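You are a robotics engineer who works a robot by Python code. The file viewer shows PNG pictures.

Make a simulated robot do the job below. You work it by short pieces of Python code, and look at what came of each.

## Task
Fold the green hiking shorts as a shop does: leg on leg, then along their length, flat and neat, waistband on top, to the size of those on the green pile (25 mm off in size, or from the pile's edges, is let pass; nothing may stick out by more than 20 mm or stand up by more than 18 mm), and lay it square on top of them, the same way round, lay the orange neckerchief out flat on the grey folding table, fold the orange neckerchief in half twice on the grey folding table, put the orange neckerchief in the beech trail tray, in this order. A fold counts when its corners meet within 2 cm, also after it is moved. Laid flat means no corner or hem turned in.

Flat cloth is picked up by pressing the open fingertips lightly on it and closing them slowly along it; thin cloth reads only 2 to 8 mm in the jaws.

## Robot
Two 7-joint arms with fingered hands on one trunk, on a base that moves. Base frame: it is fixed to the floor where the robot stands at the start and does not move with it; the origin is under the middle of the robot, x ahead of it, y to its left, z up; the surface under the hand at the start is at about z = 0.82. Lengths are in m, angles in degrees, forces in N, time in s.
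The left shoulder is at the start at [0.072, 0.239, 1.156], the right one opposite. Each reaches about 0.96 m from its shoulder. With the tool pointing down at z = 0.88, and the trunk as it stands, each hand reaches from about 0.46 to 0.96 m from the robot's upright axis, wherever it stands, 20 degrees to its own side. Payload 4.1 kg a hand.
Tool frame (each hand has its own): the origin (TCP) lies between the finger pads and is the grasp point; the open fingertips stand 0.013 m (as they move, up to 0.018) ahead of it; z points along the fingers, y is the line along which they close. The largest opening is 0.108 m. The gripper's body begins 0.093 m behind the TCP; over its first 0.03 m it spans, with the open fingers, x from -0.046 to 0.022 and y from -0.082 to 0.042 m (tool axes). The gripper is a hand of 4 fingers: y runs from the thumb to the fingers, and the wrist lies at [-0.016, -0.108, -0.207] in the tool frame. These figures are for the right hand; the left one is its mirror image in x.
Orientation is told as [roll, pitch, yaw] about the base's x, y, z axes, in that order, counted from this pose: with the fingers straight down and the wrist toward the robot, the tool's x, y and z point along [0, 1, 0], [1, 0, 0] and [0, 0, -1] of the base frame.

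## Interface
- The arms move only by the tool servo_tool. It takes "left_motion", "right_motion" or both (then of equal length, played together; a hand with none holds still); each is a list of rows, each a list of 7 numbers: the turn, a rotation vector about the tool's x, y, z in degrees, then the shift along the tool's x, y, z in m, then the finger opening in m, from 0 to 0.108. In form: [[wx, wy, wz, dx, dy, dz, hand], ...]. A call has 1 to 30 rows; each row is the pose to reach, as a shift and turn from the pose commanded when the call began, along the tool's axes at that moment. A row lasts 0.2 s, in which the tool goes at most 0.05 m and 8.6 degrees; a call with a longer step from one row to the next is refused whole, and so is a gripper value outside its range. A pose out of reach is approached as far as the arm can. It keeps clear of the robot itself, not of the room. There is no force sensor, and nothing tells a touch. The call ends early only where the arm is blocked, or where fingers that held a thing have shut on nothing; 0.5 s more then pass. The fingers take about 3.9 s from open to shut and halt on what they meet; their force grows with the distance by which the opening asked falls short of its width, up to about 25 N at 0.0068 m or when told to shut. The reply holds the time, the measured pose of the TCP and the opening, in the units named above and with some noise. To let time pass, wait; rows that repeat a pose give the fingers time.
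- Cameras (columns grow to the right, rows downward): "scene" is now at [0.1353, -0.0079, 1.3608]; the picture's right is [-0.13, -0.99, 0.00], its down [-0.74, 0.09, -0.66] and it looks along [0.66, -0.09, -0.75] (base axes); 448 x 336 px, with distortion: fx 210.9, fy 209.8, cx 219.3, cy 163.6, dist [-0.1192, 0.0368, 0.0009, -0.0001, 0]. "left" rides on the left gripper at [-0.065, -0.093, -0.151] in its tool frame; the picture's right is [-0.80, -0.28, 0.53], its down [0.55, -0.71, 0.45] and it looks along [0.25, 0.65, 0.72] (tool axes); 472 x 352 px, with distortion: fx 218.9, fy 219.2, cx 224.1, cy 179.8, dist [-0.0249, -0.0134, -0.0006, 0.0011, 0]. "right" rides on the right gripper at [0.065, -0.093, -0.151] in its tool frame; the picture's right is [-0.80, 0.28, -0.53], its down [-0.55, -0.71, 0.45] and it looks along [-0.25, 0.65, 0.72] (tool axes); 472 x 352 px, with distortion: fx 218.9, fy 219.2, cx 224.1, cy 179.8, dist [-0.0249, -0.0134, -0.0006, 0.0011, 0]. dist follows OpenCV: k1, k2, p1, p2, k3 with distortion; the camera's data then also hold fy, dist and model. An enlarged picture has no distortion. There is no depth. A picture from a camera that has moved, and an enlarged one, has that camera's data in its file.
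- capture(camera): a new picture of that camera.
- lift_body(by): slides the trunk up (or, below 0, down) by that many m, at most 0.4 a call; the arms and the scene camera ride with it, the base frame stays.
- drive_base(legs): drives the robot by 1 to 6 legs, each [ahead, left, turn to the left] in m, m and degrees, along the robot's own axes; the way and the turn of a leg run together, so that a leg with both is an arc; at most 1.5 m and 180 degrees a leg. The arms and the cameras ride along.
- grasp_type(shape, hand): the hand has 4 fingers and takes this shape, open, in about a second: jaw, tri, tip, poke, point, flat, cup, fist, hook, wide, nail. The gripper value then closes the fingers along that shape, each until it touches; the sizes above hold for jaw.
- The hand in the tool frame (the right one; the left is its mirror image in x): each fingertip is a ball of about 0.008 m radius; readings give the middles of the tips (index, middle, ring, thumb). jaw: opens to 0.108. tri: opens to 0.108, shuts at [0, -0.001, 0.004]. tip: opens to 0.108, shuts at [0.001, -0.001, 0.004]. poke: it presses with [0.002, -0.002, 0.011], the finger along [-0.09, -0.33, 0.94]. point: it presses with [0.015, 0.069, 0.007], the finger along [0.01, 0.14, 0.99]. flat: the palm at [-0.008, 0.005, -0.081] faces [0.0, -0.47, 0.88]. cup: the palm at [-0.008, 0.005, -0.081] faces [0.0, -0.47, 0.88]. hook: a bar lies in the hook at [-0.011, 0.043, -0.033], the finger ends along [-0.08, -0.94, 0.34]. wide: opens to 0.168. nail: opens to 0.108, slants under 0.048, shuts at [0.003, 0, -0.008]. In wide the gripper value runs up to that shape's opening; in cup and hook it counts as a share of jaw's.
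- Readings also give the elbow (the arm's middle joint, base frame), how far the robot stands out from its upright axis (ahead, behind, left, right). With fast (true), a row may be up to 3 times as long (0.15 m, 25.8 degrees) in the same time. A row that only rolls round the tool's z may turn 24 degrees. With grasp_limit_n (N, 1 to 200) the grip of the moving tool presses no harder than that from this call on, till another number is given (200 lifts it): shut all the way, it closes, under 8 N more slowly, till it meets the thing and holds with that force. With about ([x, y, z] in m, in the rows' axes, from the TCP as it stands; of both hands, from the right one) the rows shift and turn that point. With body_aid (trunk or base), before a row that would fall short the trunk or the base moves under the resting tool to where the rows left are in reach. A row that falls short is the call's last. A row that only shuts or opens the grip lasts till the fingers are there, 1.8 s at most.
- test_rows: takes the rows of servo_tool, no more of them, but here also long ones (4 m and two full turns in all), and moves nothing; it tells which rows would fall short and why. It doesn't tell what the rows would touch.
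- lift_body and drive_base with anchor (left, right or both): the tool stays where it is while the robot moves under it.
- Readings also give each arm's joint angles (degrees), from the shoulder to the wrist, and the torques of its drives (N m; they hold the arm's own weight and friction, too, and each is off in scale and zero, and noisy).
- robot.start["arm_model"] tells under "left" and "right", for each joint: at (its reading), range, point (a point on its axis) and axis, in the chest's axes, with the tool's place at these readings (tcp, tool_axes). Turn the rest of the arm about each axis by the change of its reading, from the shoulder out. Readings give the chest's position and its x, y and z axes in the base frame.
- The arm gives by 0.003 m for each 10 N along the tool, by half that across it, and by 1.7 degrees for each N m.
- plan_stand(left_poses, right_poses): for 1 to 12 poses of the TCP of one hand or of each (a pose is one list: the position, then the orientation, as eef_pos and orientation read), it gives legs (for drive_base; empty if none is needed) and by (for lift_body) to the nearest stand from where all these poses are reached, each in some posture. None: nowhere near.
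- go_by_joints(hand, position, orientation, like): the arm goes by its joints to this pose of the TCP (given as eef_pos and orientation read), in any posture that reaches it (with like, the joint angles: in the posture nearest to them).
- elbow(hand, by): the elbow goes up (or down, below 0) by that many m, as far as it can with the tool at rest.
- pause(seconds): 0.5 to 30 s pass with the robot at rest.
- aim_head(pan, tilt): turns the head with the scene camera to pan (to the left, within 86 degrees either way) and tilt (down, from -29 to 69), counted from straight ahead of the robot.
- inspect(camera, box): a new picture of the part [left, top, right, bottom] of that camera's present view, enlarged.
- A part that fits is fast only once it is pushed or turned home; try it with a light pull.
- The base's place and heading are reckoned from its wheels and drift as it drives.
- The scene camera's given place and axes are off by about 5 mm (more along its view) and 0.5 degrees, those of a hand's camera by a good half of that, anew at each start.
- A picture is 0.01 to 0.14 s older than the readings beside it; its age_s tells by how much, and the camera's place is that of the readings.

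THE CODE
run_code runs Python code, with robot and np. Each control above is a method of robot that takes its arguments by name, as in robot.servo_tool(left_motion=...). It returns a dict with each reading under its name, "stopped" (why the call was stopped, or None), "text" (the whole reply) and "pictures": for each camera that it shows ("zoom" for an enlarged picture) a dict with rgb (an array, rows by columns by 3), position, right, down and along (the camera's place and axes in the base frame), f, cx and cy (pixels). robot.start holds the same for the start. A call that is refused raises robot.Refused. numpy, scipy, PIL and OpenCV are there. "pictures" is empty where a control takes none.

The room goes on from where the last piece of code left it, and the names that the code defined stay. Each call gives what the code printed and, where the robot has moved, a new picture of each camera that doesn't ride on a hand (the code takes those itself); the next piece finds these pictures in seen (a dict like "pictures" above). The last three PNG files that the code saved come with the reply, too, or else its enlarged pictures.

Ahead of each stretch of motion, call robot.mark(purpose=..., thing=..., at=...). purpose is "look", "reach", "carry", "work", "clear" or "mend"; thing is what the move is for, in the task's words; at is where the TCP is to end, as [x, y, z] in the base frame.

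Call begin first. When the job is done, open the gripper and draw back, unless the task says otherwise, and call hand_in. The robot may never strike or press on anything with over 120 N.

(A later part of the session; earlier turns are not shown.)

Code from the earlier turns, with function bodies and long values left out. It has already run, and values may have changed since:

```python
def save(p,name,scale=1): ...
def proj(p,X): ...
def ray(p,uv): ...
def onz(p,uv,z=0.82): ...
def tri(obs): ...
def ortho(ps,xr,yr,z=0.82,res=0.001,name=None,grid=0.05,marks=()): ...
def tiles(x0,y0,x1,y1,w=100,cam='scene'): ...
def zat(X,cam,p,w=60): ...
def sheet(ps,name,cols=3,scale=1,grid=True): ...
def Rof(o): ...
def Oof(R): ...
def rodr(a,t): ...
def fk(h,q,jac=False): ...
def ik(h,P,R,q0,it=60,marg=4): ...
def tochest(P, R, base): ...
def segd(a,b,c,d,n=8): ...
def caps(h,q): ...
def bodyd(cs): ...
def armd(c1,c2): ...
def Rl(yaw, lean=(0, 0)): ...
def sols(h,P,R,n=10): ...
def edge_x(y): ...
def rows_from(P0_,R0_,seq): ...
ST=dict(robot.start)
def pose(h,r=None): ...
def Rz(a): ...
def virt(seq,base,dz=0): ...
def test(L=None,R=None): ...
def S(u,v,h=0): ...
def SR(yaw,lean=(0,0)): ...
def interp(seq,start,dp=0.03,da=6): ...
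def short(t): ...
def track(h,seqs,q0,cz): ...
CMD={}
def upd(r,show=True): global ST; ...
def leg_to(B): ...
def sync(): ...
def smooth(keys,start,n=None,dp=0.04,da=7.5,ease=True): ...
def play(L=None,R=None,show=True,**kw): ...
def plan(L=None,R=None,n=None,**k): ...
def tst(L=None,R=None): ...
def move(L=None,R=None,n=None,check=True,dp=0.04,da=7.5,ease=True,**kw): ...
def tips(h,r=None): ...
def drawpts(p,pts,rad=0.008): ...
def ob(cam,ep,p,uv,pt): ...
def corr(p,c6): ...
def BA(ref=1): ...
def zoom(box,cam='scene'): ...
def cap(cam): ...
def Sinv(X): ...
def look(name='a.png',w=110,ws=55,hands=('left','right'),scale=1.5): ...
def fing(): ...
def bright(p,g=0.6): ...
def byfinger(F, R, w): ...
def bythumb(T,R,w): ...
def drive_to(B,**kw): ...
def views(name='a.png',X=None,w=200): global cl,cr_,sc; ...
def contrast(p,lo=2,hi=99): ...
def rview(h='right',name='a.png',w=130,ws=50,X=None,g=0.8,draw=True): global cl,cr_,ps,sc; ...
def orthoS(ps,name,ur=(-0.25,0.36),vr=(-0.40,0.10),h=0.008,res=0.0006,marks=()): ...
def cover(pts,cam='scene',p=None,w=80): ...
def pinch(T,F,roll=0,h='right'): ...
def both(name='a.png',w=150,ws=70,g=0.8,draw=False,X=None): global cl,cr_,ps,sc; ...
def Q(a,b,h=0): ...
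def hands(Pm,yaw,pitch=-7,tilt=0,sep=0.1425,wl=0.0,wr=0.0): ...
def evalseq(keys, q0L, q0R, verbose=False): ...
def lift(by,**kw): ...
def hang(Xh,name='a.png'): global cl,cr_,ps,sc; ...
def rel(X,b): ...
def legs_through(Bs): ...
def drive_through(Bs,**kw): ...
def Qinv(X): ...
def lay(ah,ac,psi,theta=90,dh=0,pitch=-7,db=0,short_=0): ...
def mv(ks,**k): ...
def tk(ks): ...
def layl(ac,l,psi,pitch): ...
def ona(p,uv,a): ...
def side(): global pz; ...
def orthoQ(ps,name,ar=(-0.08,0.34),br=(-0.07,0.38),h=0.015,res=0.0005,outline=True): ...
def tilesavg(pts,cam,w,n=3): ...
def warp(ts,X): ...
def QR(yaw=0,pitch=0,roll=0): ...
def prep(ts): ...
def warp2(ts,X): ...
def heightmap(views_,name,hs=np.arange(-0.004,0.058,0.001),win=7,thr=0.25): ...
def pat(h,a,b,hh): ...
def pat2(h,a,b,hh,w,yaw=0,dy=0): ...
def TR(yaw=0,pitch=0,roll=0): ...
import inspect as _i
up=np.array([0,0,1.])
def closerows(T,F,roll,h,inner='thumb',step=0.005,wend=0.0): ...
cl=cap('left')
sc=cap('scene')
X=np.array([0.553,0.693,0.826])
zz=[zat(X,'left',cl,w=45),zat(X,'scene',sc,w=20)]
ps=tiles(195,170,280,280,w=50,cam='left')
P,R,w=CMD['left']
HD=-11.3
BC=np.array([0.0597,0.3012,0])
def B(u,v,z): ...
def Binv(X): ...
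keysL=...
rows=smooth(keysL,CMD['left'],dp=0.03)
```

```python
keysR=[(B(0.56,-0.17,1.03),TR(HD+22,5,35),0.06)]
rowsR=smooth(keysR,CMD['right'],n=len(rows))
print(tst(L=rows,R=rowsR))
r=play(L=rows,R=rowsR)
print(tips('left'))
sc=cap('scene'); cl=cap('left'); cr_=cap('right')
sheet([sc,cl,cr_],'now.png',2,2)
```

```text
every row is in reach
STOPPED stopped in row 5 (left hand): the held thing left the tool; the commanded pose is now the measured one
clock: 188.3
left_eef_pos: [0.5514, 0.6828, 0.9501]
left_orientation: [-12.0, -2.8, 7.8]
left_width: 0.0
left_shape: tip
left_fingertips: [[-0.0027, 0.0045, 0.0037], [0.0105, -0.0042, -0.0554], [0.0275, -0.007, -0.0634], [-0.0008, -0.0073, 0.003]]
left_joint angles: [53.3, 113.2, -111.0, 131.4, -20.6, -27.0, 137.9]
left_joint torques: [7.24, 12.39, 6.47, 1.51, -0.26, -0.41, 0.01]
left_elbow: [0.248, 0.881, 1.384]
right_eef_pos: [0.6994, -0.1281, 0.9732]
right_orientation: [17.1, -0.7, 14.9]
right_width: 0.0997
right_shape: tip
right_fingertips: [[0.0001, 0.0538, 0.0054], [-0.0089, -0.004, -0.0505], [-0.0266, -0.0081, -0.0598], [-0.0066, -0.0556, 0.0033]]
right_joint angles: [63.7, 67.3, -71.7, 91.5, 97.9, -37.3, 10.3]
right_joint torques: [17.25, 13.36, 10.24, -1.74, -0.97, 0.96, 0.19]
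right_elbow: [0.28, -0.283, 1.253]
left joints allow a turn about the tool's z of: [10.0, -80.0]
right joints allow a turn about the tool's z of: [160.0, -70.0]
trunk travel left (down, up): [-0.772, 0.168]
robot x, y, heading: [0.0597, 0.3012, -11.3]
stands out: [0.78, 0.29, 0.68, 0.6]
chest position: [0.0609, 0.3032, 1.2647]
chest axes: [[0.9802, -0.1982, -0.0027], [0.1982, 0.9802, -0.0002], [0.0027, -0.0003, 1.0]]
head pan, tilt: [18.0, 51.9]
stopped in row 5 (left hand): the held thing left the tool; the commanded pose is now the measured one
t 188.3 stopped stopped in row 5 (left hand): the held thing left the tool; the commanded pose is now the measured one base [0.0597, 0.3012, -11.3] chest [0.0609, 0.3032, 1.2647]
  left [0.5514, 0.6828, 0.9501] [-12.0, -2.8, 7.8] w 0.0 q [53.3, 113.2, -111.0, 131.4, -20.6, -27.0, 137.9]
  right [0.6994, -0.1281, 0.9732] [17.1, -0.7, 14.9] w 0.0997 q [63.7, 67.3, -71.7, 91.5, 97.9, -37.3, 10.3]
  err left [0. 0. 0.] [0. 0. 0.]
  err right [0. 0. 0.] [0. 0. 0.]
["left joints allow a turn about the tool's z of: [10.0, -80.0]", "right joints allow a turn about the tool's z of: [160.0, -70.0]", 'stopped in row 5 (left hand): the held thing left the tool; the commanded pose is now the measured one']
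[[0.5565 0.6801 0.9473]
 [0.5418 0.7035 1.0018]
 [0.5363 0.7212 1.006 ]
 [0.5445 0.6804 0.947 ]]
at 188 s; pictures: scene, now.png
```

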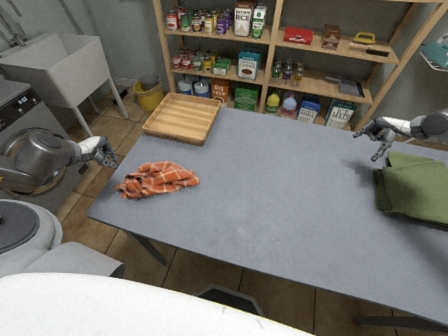

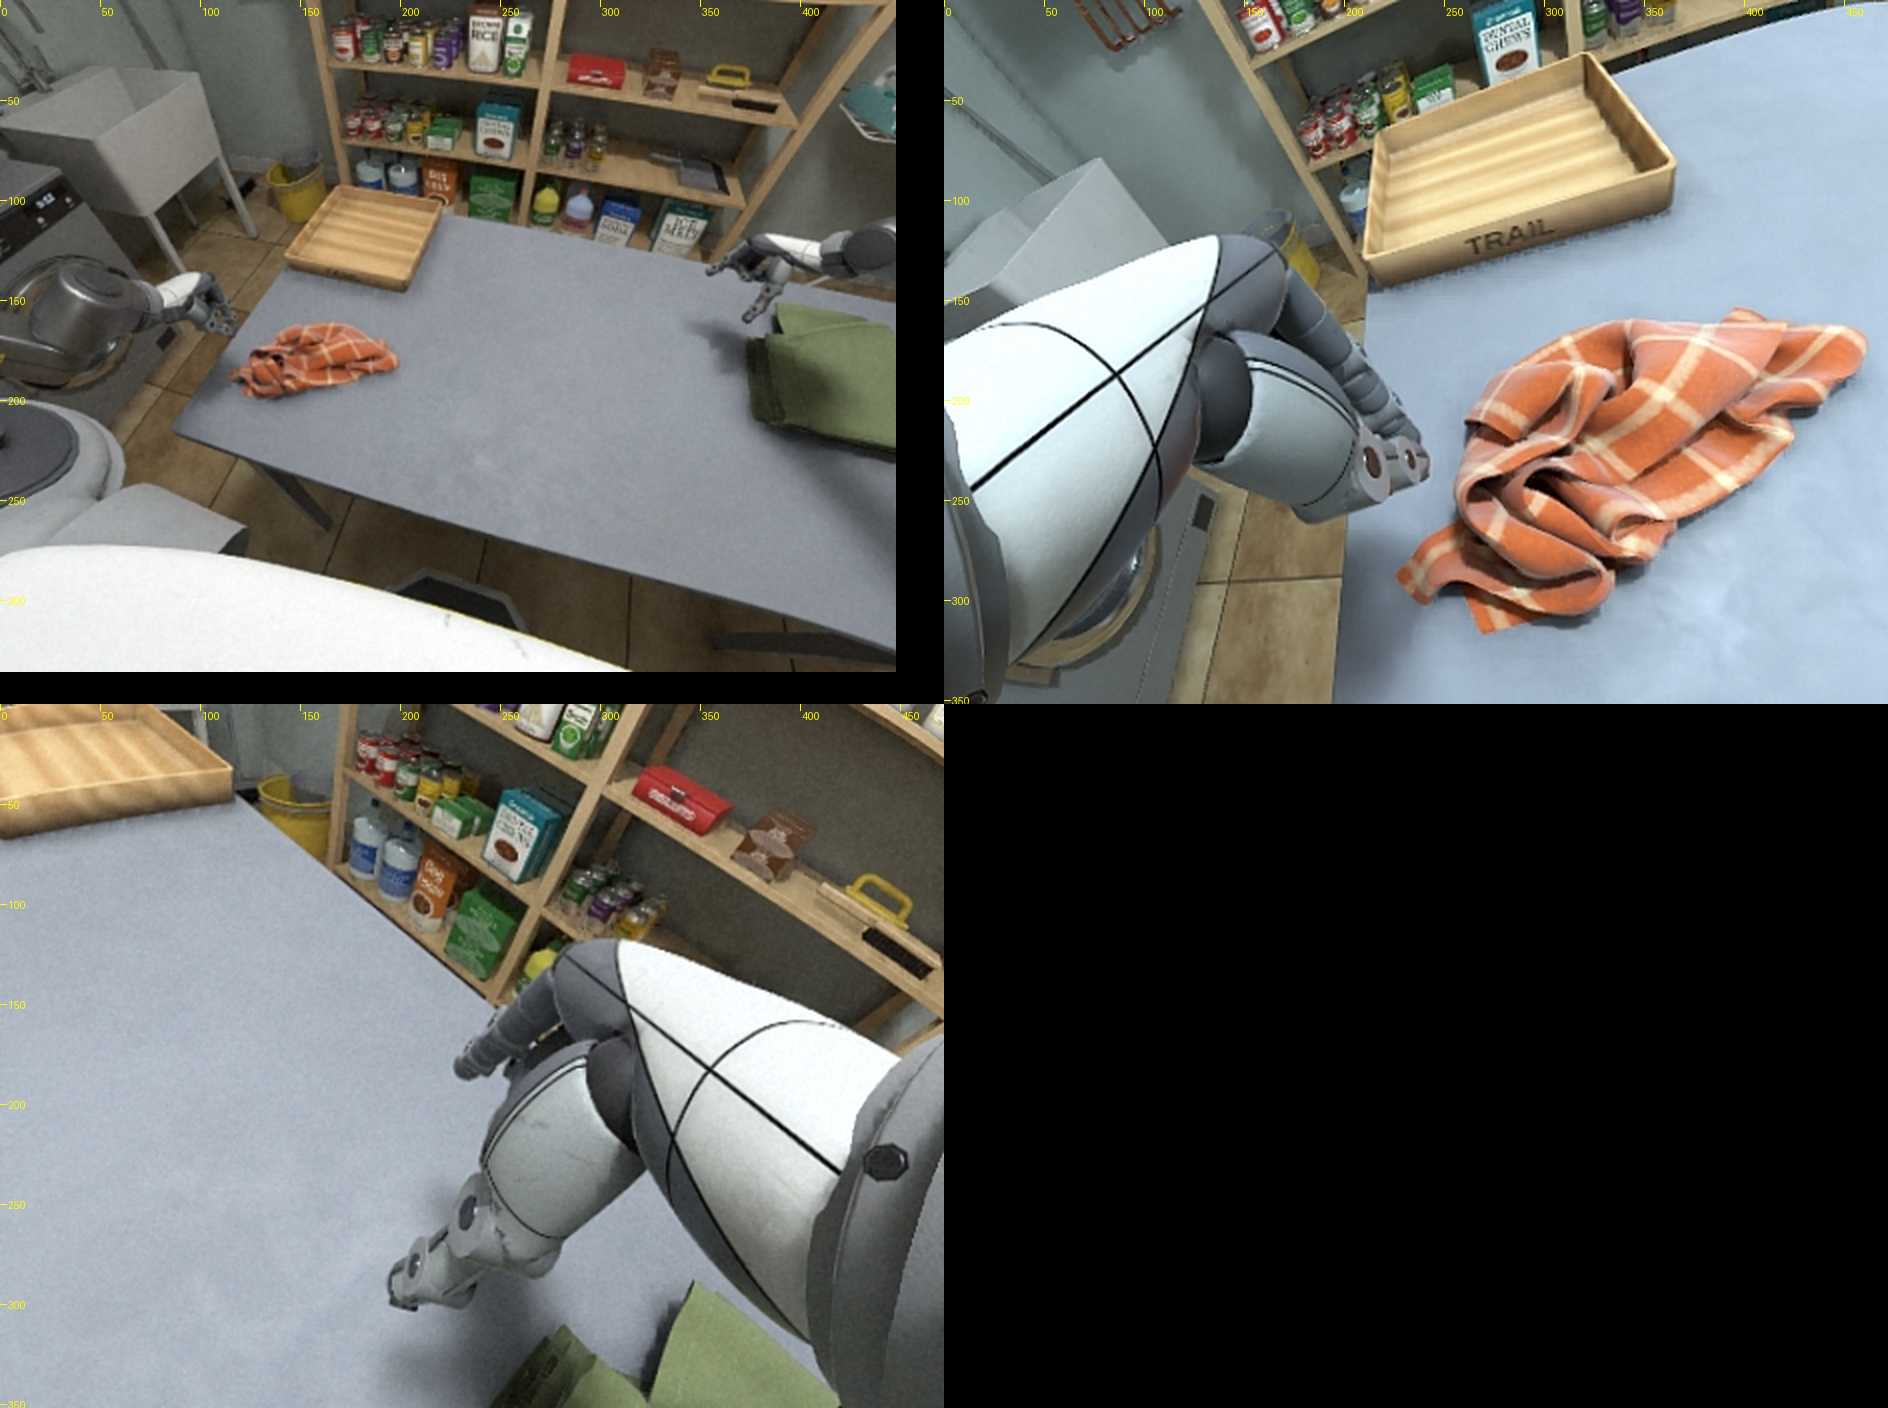

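```python
ps=tiles(215,230,330,330,w=60,cam='left')
o=ortho(ps,(0.46,0.62),(0.60,0.76),z=0.821,res=0.00016,name='b.png',grid=0.01)
X=np.array([0.545,0.715,0.83])
zl=zat(X,'left',cl,w=70); zs=zat(X,'scene',sc,w=30)
sheet([zl,zs],'a.png',2,2)
```

```text
at 188 s; pictures: b.png, a.png
```

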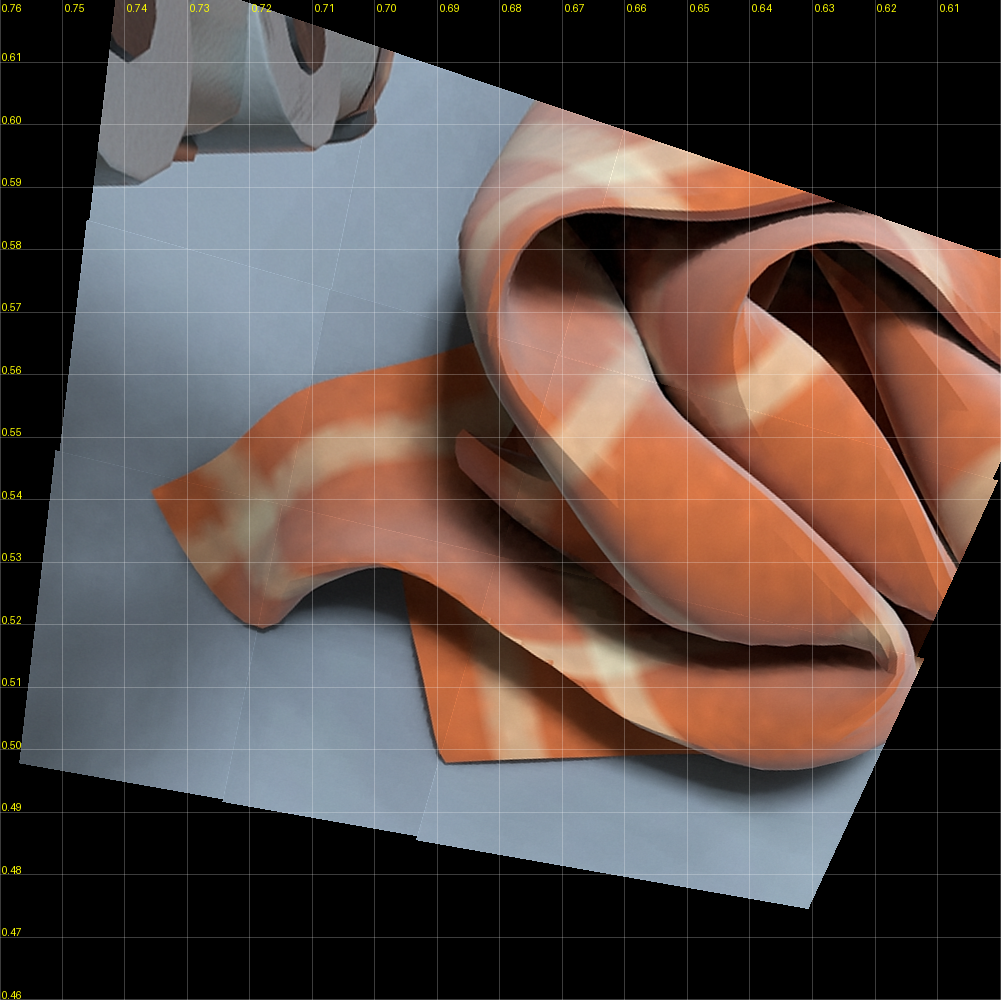

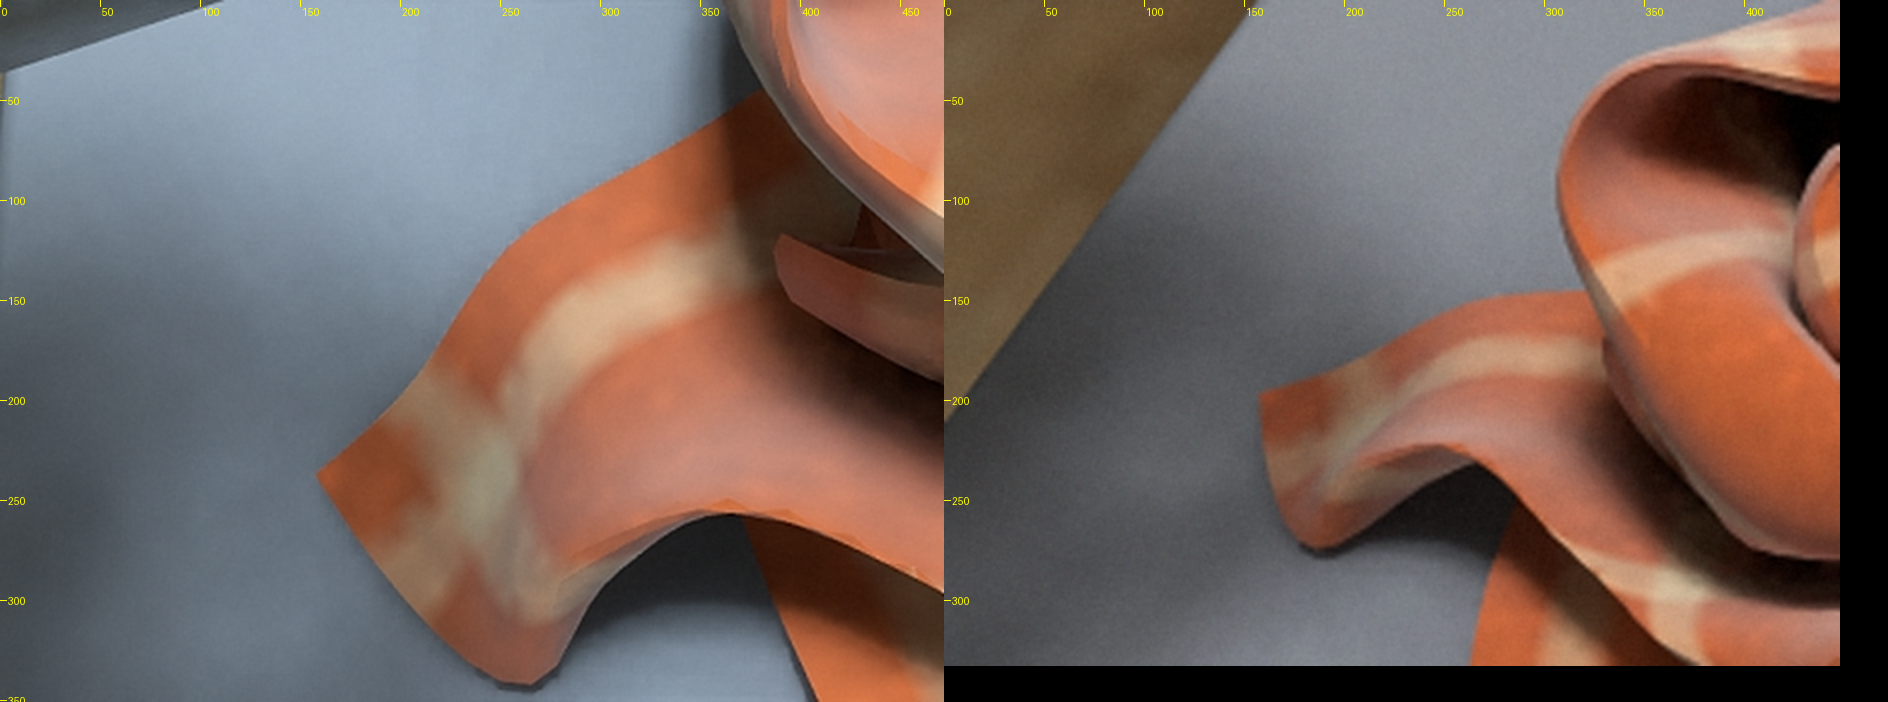

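```python
for nm,a,b in [('tip',(158,237),(158,197)),('low',(255,341),(188,275)),('arch',(365,256),(262,229)),('cross',(243,245),(212,212)),('edgeA',(262,116),(250,154)),('ridge0',(282,287),(205,236))]:
    print(nm,tri([(zl,a),(zs,b)]))
print(zl['position'],zs['position'])
print(tips('left'))
```

```text
tip (array([0.5409, 0.7353, 0.8224]), [array([-0.3,  0.7]), array([ 0.5, -0.3])])
low (array([0.5207, 0.7203, 0.819 ]), [array([ 1. , -2.1]), array([-1.4,  0.9])])
arch (array([0.5236, 0.6921, 0.8425]), [array([ 0.2, -0.8]), array([-0.4,  0.3])])
cross (array([0.5351, 0.7171, 0.8267]), [array([ 1.5, -3.8]), array([-2.3,  1.7])])
edgeA (array([0.5512, 0.7083, 0.8347]), [array([-2.6, 11.8]), array([ 6.1, -6.3])])
ridge0 (array([0.5234, 0.7091, 0.8367]), [array([-0.4,  1.1]), array([ 0.7, -0.5])])
[0.4572 0.6372 1.1037] [0.1889 0.3048 1.4687]
[[0.5565 0.6801 0.9473]
 [0.5418 0.7035 1.0018]
 [0.5363 0.7212 1.006 ]
 [0.5445 0.6804 0.947 ]]
at 188 s; pictures: none, as the robot has not moved
```

```python
T0=np.array([0.500,0.710,0.8275]); F0=np.array([0.570,0.704,0.8275])
G=pinch(T0,F0,12,'left'); print(G[0],Oof(G[1]),G[2])
robot.mark(purpose='mend',thing='orange neckerchief',at=[float(v) for v in G[0]])
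rows=smooth([(G[0]+up*0.075+np.array([0,0.002,0]),G[1],G[2]),(G[0]+up*0.035,G[1],G[2]),G],CMD['left'],n=12)
rows=[(p,R_,min(G[2],0.008*(i+1))) for i,(p,R_,w_) in enumerate(rows)]
cr0=closerows(T0,F0,12,'left',inner='none',step=0.0055)
print(len(rows),len(cr0),tst(L=rows+[G]+cr0))
r=play(L=rows+[G]+cr0+[cr0[-1]])
print(tips('left'))
rview('left','a.png',w=90,ws=35,draw=False)
```

```text
[0.535  0.7066 0.8306] [-12.       0.      -4.8991] 0.05675667228100113
12 11 left hand would fall short: row 7, 8, 9 (row 7: joint 7 at its end (1 is at the shoulder); short by 0.006 m and 1.0 degrees; another posture of the arm reaches the last pose; with body_aid the robot looks for a place from which the rows are in reach)
t 190.6 stopped None base [0.0597, 0.3012, -11.3] chest [0.0615, 0.3036, 1.2647]
  left [0.5359, 0.7078, 0.9106] [-11.7, -0.2, -3.5] w 0.0535 q [57.9, 111.1, -116.0, 116.1, -61.1, -9.1, 170.9]
  right [0.6998, -0.1279, 0.973] [17.1, -0.6, 14.9] w 0.0964 q [63.7, 67.3, -71.7, 91.4, 98.0, -37.4, 10.2]
  err left [0.0009 0.0012 0.08  ] [ 0.3 -0.2  1.4]
['left hand out of reach, approached as far as the arm can: row 7 (row 7: joint 7 at its end (1 is at the shoulder); short by 0.006 m and 1.0 degrees)', "left joints allow a turn about the tool's z of: [0.0, 0.0]"]
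[[0.5719 0.705  0.9068]
 [0.5335 0.7281 0.959 ]
 [0.531  0.7462 0.9637]
 [0.5001 0.7116 0.9065]]
at 191 s; pictures: scene, a.png
```

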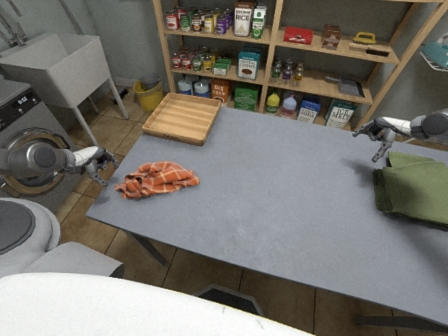

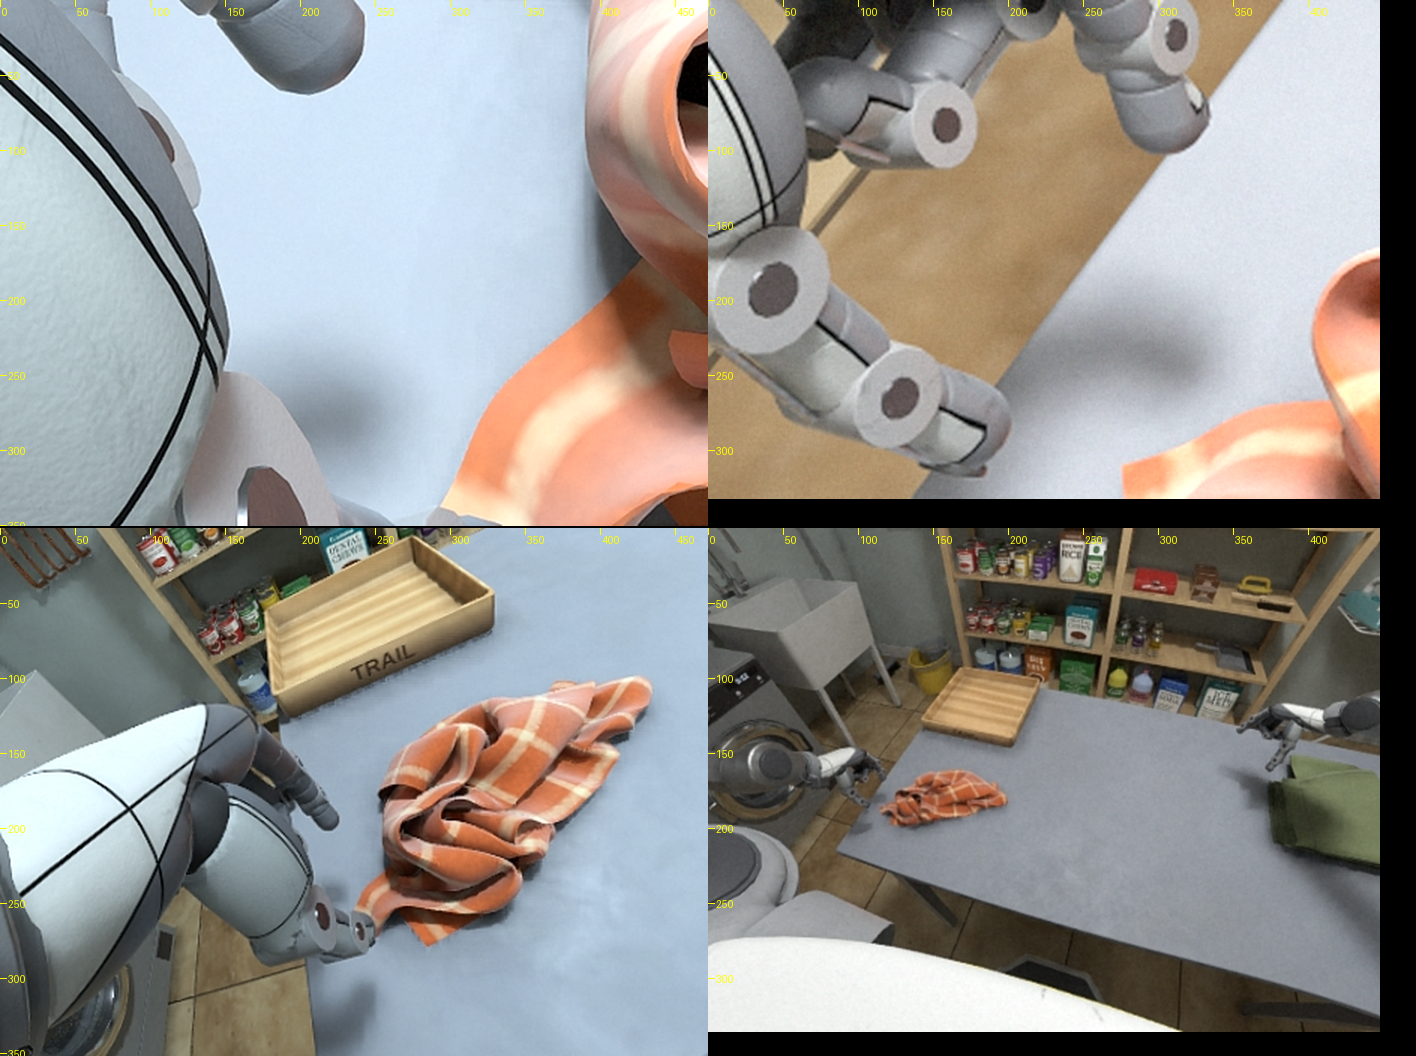

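```python
print(r['text'])
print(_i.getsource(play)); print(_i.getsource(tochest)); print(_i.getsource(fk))
q=np.array(ST['left_joint angles'])
Pc,Rc=tochest(G[0],G[1])
S_=sols('left',Pc,Rc,n=40)
for s in sorted(S_,key=lambda s:s[4]):
    p,r_,pts,J=fk('left',s,True); print(np.round(s).astype(int), np.round(pts[3],2))
```

```text
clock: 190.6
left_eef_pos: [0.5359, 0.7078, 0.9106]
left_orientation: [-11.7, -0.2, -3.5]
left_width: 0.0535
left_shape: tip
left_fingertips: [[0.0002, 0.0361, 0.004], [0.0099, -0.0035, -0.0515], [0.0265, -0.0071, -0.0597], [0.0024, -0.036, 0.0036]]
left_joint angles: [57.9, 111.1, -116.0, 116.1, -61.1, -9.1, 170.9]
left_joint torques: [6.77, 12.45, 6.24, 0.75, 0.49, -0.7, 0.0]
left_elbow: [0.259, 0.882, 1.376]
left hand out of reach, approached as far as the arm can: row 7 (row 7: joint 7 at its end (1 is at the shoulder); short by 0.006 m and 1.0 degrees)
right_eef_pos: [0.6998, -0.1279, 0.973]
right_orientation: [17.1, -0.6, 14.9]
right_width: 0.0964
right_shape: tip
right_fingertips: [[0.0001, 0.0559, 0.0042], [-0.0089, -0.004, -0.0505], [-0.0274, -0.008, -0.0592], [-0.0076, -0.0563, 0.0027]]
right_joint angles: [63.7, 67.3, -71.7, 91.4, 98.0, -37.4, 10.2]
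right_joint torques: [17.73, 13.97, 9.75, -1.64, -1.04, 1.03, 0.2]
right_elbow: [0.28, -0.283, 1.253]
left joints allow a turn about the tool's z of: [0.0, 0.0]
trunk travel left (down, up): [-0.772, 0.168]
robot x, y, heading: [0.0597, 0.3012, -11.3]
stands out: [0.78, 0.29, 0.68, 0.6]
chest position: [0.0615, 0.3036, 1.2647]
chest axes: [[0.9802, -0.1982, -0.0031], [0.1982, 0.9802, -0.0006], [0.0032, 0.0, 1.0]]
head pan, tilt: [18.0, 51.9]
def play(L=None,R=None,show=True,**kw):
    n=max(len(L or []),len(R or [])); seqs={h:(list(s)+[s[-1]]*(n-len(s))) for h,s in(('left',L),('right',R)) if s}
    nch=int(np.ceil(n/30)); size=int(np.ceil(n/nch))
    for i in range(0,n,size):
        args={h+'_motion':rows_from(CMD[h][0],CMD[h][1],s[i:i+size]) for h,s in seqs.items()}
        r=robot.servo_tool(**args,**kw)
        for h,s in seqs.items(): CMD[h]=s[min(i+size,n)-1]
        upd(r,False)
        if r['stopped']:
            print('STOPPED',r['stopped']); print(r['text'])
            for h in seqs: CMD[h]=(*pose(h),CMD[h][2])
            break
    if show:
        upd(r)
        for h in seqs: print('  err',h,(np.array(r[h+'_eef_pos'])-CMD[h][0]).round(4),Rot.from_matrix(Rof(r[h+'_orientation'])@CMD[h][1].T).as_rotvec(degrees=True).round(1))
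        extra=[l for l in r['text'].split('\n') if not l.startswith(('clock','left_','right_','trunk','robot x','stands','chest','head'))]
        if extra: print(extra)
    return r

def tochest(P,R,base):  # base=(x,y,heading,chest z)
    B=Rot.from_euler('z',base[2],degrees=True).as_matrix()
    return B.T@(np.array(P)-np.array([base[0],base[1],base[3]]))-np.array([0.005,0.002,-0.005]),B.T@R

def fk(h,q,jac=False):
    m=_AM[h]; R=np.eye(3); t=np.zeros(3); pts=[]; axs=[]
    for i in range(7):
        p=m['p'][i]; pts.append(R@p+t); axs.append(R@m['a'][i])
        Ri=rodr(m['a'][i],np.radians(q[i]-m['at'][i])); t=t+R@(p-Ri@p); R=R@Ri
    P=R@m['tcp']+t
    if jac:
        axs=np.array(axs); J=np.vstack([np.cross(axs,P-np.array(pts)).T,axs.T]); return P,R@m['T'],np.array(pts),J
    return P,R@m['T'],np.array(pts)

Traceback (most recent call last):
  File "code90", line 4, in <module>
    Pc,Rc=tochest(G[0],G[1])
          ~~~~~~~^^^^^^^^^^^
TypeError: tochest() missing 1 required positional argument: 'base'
at 191 s; pictures: none, as the robot has not moved
```

```python
def basenow(): return (*ST['robot x, y, heading'],ST['chest position'][2])
def listsol(h,P,R,n=40,base=None):
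    Pc,Rc=tochest(P,R,base or basenow())
    S_=sols(h,Pc,Rc,n=n); out=[]
    for s in sorted(S_,key=lambda s:(np.sign(s[5]),s[2])):
        if out and np.abs(s-out[-1]).max()<12: continue
        out.append(s); p,r_,pts,J=fk(h,s,True); print('  ',np.round(s).astype(int), np.round(pts[3],2))
print('now',fk('left',q,True)[2][3].round(2))
listsol('left',*pose('left'))
print('grasp'); listsol('left',G[0],G[1])
for k in keysL[1:]:
    print(k[0].round(2)); listsol('left',k[0],k[1],n=20)
```

```text
now [0.08 0.6  0.11]
   [  85  112 -143  115  -60   -8  168] [0.07 0.6  0.11]
   [-51  94   2 126  13 -19  89] [-0.    0.61  0.04]
   [-48  89   3 128  25 -24  75] [-0.02  0.61  0.02]
   [-44  81   6 131  37 -31  60] [-0.04  0.61 -0.03]
   [-62 106   6 115 -39  -9 150] [0.05 0.61 0.1 ]
   [-43  79   7 131  39 -34  56] [-0.05  0.6  -0.04]
   [-38  69  10 132  46 -44  44] [-0.07  0.59 -0.1 ]
   [-31  54  17 133  51 -60  30] [-0.07  0.54 -0.19]
   [-22  38  24 134  50 -78  18] [-0.05  0.48 -0.28]
   [-13  25  32 134  47 -92   8] [ 0.    0.41 -0.33]
   [-57 141  -7 130 139  36  -1] [0.24 0.51 0.19]
   [ -10   23   49  116 -127   94  165] [ 0.02  0.41 -0.34]
grasp
   [ -5  98 -54 108 -53 -10 157] [0.07 0.62 0.03]
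   [-15  95 -43 110 -39 -10 141] [0.06 0.62 0.01]
   [-26  90 -30 115  -9 -14 106] [ 0.02  0.62 -0.01]
   [-29  87 -25 117   2 -16  93] [ 0.01  0.62 -0.03]
   [-31  84 -20 119  12 -19  80] [-0.    0.61 -0.04]
   [-33  77 -13 122  25 -25  63] [-0.03  0.6  -0.07]
   [-33  71  -7 123  34 -31  50] [-0.05  0.59 -0.11]
   [-32  62   0 124  41 -40  38] [-0.06  0.57 -0.15]
   [-29  50   7 125  46 -52  25] [-0.07  0.53 -0.21]
   [-25  38  15 125  47 -64  14] [-0.07  0.47 -0.28]
   [-17  23  26 125  44 -80   1] [-0.03  0.39 -0.34]
   [ -6   9  39 125  38 -94 -13] [ 0.05  0.32 -0.37]
[0.58 0.58 1.13]
   [ 21 129 -55 140 -26 -19 149] [0.05 0.55 0.22]
[0.64 0.37 1.3 ]
   [-15 141  12 135  -5 -28 152] [0.14 0.48 0.29]
   [-37 129  41 138  17 -37 121] [0.17 0.53 0.22]
   [-51 127  56 139  21 -41 114] [0.18 0.55 0.19]
   [-62 126  68 139  23 -43 109] [0.18 0.55 0.18]
[0.65 0.32 1.42]
   [ 94  84 -66 139  35 -53  94] [0.26 0.55 0.15]
   [ 72  70 -35 139  41 -69  77] [0.33 0.53 0.05]
   [ 66  58 -22 139  42 -81  67] [ 0.37  0.49 -0.  ]
   [ 64  45 -13 138  39 -92  57] [ 0.41  0.43 -0.05]
   [-14 142  25 126   1 -23 148] [0.14 0.47 0.3 ]
   [-25 136  41 129  16 -29 128] [0.16 0.5  0.26]
   [-39 132  57 130  24 -34 116] [0.18 0.52 0.23]
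   [-62 131  84 131  31 -41 103] [0.21 0.53 0.19]
at 191 s; pictures: none, as the robot has not moved
```

```python
r=robot.elbow(hand='left',by=-0.24); upd(r)
print(r['left_elbow'], [l for l in r['text'].split('\n') if not l.startswith(('clock','left_','right_','trunk','robot x','stands','chest','head'))])
CMD['left']=(*pose('left'),G[2])
rows=smooth([(G[0]+up*0.014,G[1],G[2])],CMD['left'],n=5)
print(tst(L=rows+[G]+cr0))
```

```text
t 191.1 stopped None base [0.0597, 0.3012, -11.3] chest [0.0615, 0.3036, 1.2647]
  left [0.5358, 0.7078, 0.9107] [-11.7, -0.2, -3.5] w 0.0535 q [57.9, 111.2, -116.0, 116.1, -61.1, -9.1, 170.9]
  right [0.6998, -0.1279, 0.9729] [17.1, -0.6, 14.9] w 0.0964 q [63.7, 67.3, -71.7, 91.4, 98.0, -37.4, 10.2]
[0.259, 0.882, 1.376] ['left hand out of reach, approached as far as the arm can: row 1']
every row is in reach
at 191 s; pictures: scene
```

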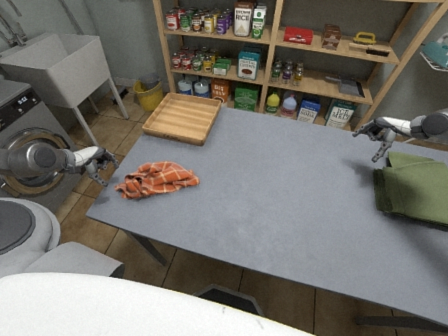

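```python
Gc=cr0[-1]
def liftkeys(G0):
    return [(G0[0]+np.array([0.003,0.0,0.05]),G0[1],0.0),(np.array([0.555,0.67,0.98]),TR(-5,5,-12),0.0),(np.array([0.585,0.57,1.13]),TR(-12,20,-12),0.0),(B(0.56,0.18,1.30),TR(-20,35,-12),0.0),(B(0.58,0.13,1.42),TR(-25,45,-12),0.0)]
lr=smooth(liftkeys(Gc),Gc,n=22)
print(tst(L=rows+[G,Gc]+lr))
q=np.array(ST['left_joint angles'])
Pc,Rc=tochest(G[0]+up*0.08,G[1],basenow())
for q0 in ([-44,81,6,131,37,-31,60],[70,75,-110,128,40,-35,55],[60,100,-110,122,10,-15,95]):
    qq,e,pts=ik('left',Pc,Rc,q0); print(qq.round(),e,pts[3].round(2))
    dev=np.array([fk('left',q+(qq-q)*t)[0]-Pc for t in np.linspace(0,1,11)]); print(dev.min(0).round(3),dev.max(0).round(3))
```

```text
every row is in reach
[-45.  82.   6. 130.  38. -30.  59.] 0.0002243996433928765 [-0.04  0.61 -0.02]
[ 0.    -0.079 -0.008] [0.08  0.001 0.003]
[  74.  112. -132.  116.  -57.   -8.  164.] 0.0046619942469469855 [0.07 0.6  0.11]
[ 0.    -0.002 -0.001] [0.001 0.001 0.001]
[  79.  112. -137.  116.  -60.   -7.  168.] 0.003439487817082385 [0.07 0.6  0.11]
[ 0.    -0.001 -0.001] [0.001 0.001 0.001]
at 191 s; pictures: scene
```

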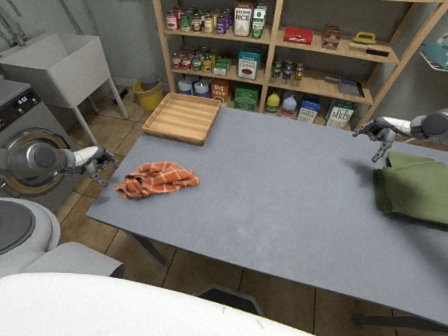

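```python
r=play(L=rows)
print(tips('left'))
rview('left','a.png',w=130,ws=35,draw=False)
```

```text
t 192.5 stopped None base [0.0597, 0.3012, -11.3] chest [0.0614, 0.3038, 1.2652]
  left [0.5359, 0.707, 0.8448] [-11.6, 0.0, -4.4] w 0.0578 q [21.5, 101.9, -83.1, 109.8, -61.8, -13.0, 170.5]
  right [0.6998, -0.1277, 0.9731] [17.1, -0.6, 14.9] w 0.0964 q [63.7, 67.3, -71.7, 91.4, 98.0, -37.4, 10.2]
  err left [0.0009 0.0004 0.0002] [ 0.4 -0.   0.5]
["left joints allow a turn about the tool's z of: [0.0, 0.0]"]
[[0.5718 0.7036 0.8408]
 [0.5339 0.7273 0.8933]
 [0.5317 0.7454 0.898 ]
 [0.4993 0.7132 0.841 ]]
at 193 s; pictures: scene, a.png
```

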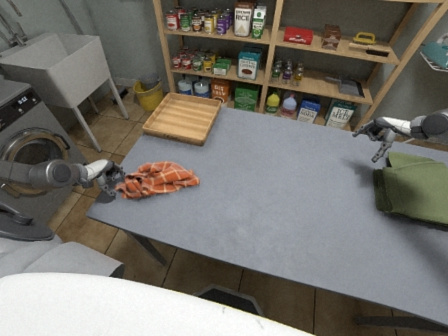

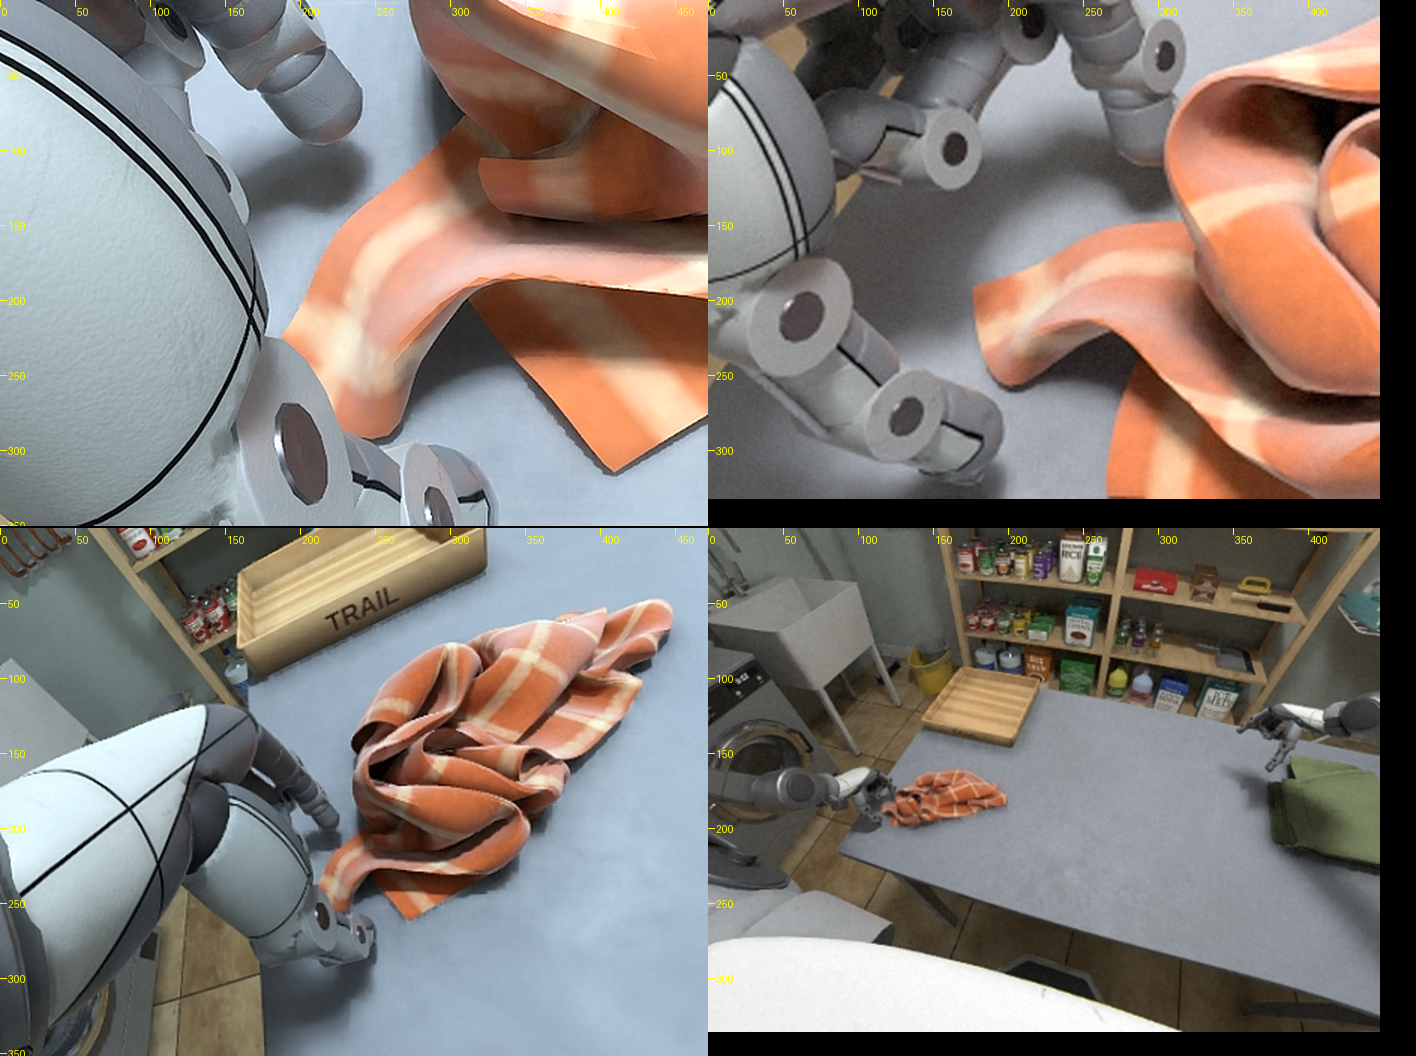

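```python
d=np.array([0,-0.001,0.0005])
G=(G[0]+d,G[1],G[2]); cr0=[(p+d,R_,w_) for p,R_,w_ in cr0]
rows=smooth([G],CMD['left'],n=2)
t=tst(L=rows+cr0); print(t)
if t.startswith('every'):
    r=play(L=rows+cr0+[cr0[-1]]*2)
    print(tips('left'))
    rview('left','a.png',w=90,ws=30,draw=False)
```

```text
every row is in reach
t 200.0 stopped None base [0.0597, 0.3012, -11.3] chest [0.0615, 0.3034, 1.2652]
  left [0.5354, 0.7057, 0.8317] [-11.9, -0.3, -4.5] w 0.0083 q [20.3, 100.1, -82.5, 108.2, -63.8, -13.7, 171.9]
  right [0.6998, -0.128, 0.9729] [17.1, -0.6, 14.9] w 0.0964 q [63.7, 67.3, -71.7, 91.4, 98.0, -37.4, 10.2]
  err left [0.0004 0.0001 0.0006] [ 0.1 -0.3  0.4]
["left joints allow a turn about the tool's z of: [0.0, 0.0]"]
[[0.5426 0.7019 0.8291]
 [0.5351 0.7272 0.8917]
 [0.5336 0.7471 0.8954]
 [0.5291 0.7041 0.8307]]
at 200 s; pictures: scene, a.png
```

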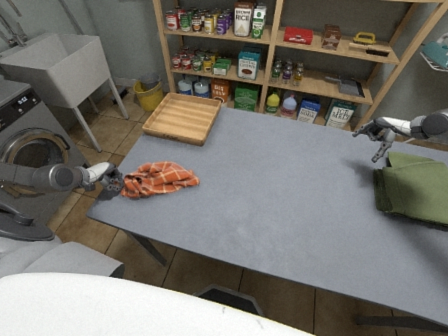

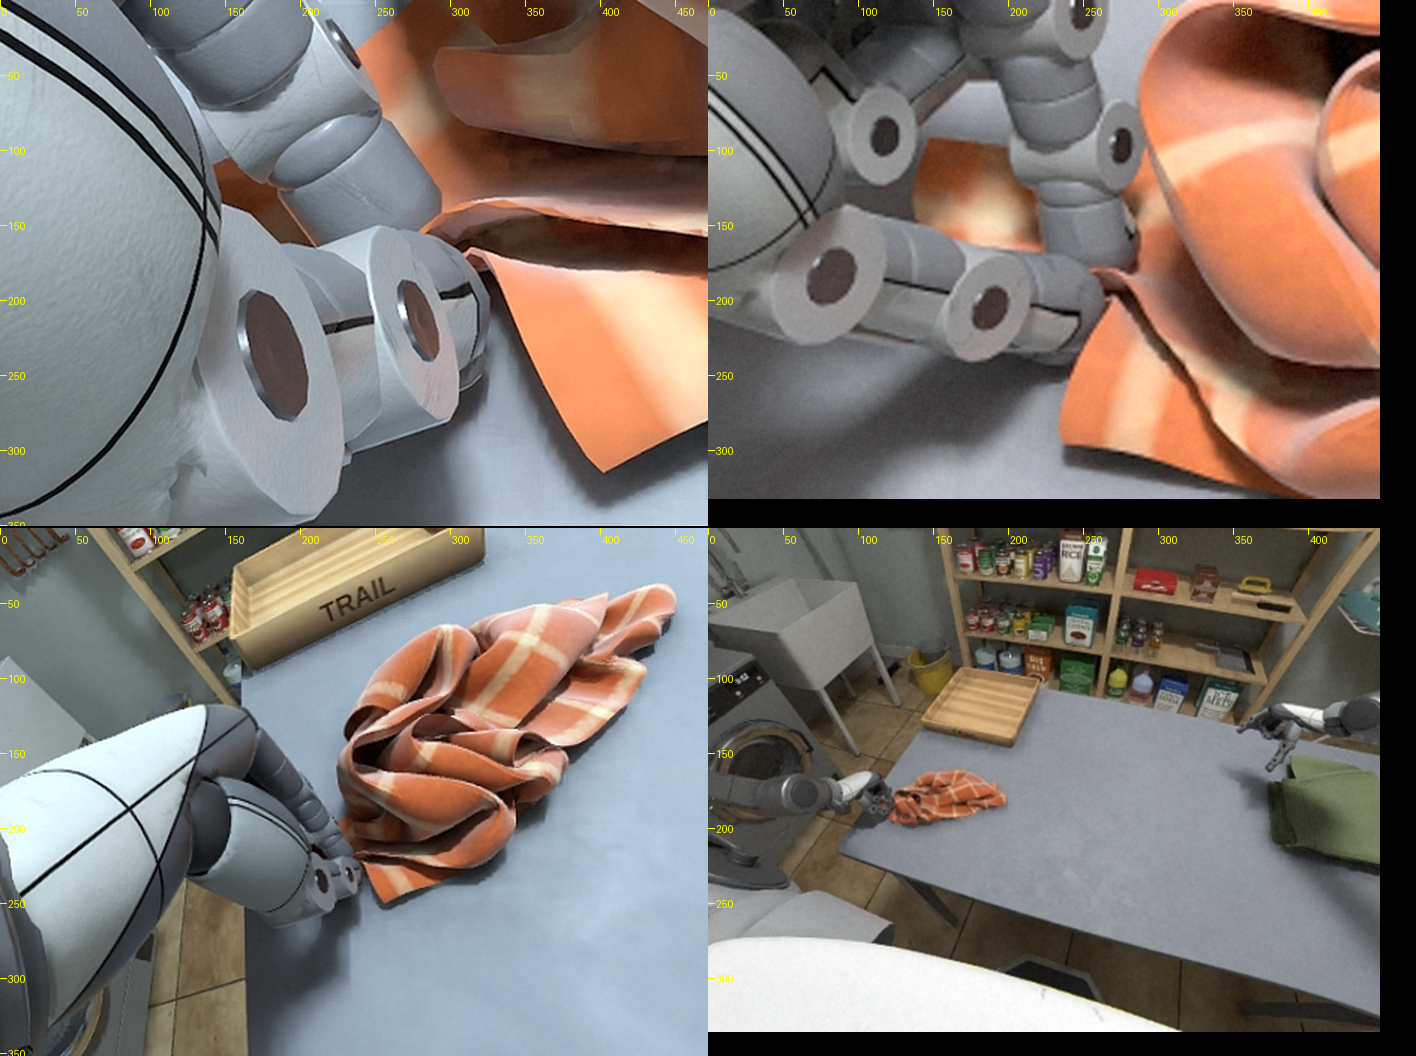

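```python
cl=cap('left'); sc=cap('scene')
X=np.array([0.536,0.700,0.83])
zl=zat(X,'left',cl,w=45); zs=zat(X,'scene',sc,w=14)
sheet([zl,zs],'a.png',2,2)
```

```text
at 200 s; pictures: a.png
```

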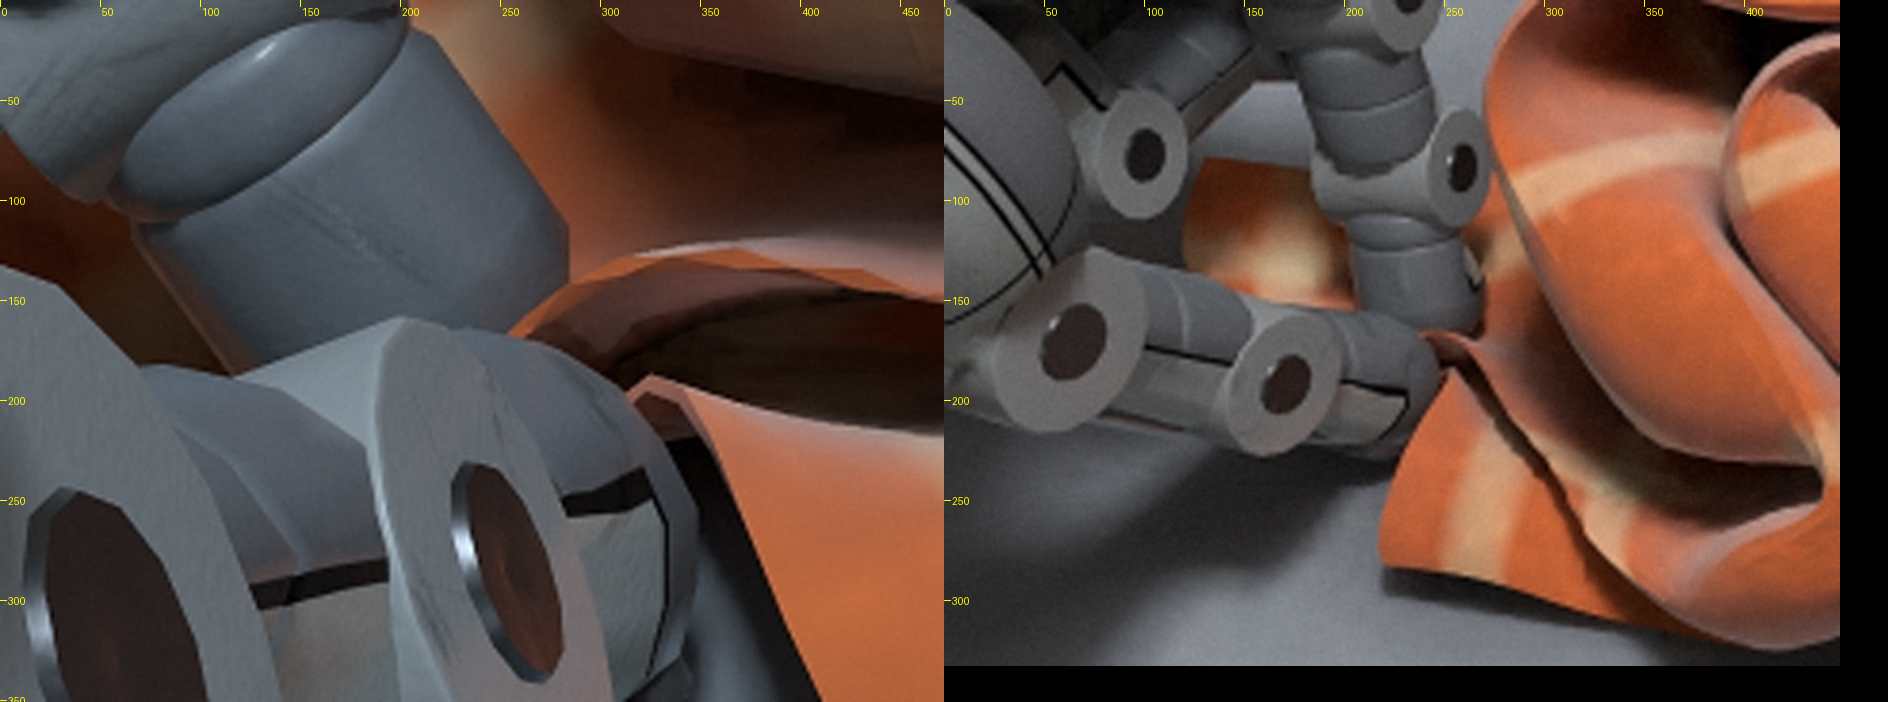

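```python
for nm,uv in [('corner',(131,79)),('edgeA1',(184,84)),('edgeB',(120,130)),('edgeA2',(270,97))]:
    print(nm,onz(zs,uv,0.822).round(4),onz(zs,uv,0.827).round(4))
z2=zat(np.array([0.555,0.705,0.825]),'left',cl,w=70)
sheet([z2],'a.png',1,2.5)
for nm,a,b in [('ridge',(255,168),(240,168)),('pleat',(325,188),(256,184))]:
    print(nm,tri([(zl,a),(zs,b)]))
print(tips('left'))
```

```text
corner [0.5644 0.7449 0.822 ] [0.5615 0.7415 0.827 ]
edgeA1 [0.5644 0.7302 0.822 ] [0.5615 0.7269 0.827 ]
edgeB [0.5488 0.741  0.822 ] [0.546  0.7376 0.827 ]
edgeA2 [0.563  0.7059 0.822 ] [0.5601 0.7028 0.827 ]
ridge (array([0.5353, 0.6985, 0.8324]), [array([-1.1, -1.7]), array([-0. ,  0.6])])
pleat (array([0.5328, 0.6946, 0.8291]), [array([-2.2, -3.5]), array([-0.1,  1.3])])
[[0.5426 0.7019 0.8291]
 [0.5351 0.7272 0.8917]
 [0.5336 0.7471 0.8954]
 [0.5291 0.7041 0.8307]]
at 200 s; pictures: a.png
```

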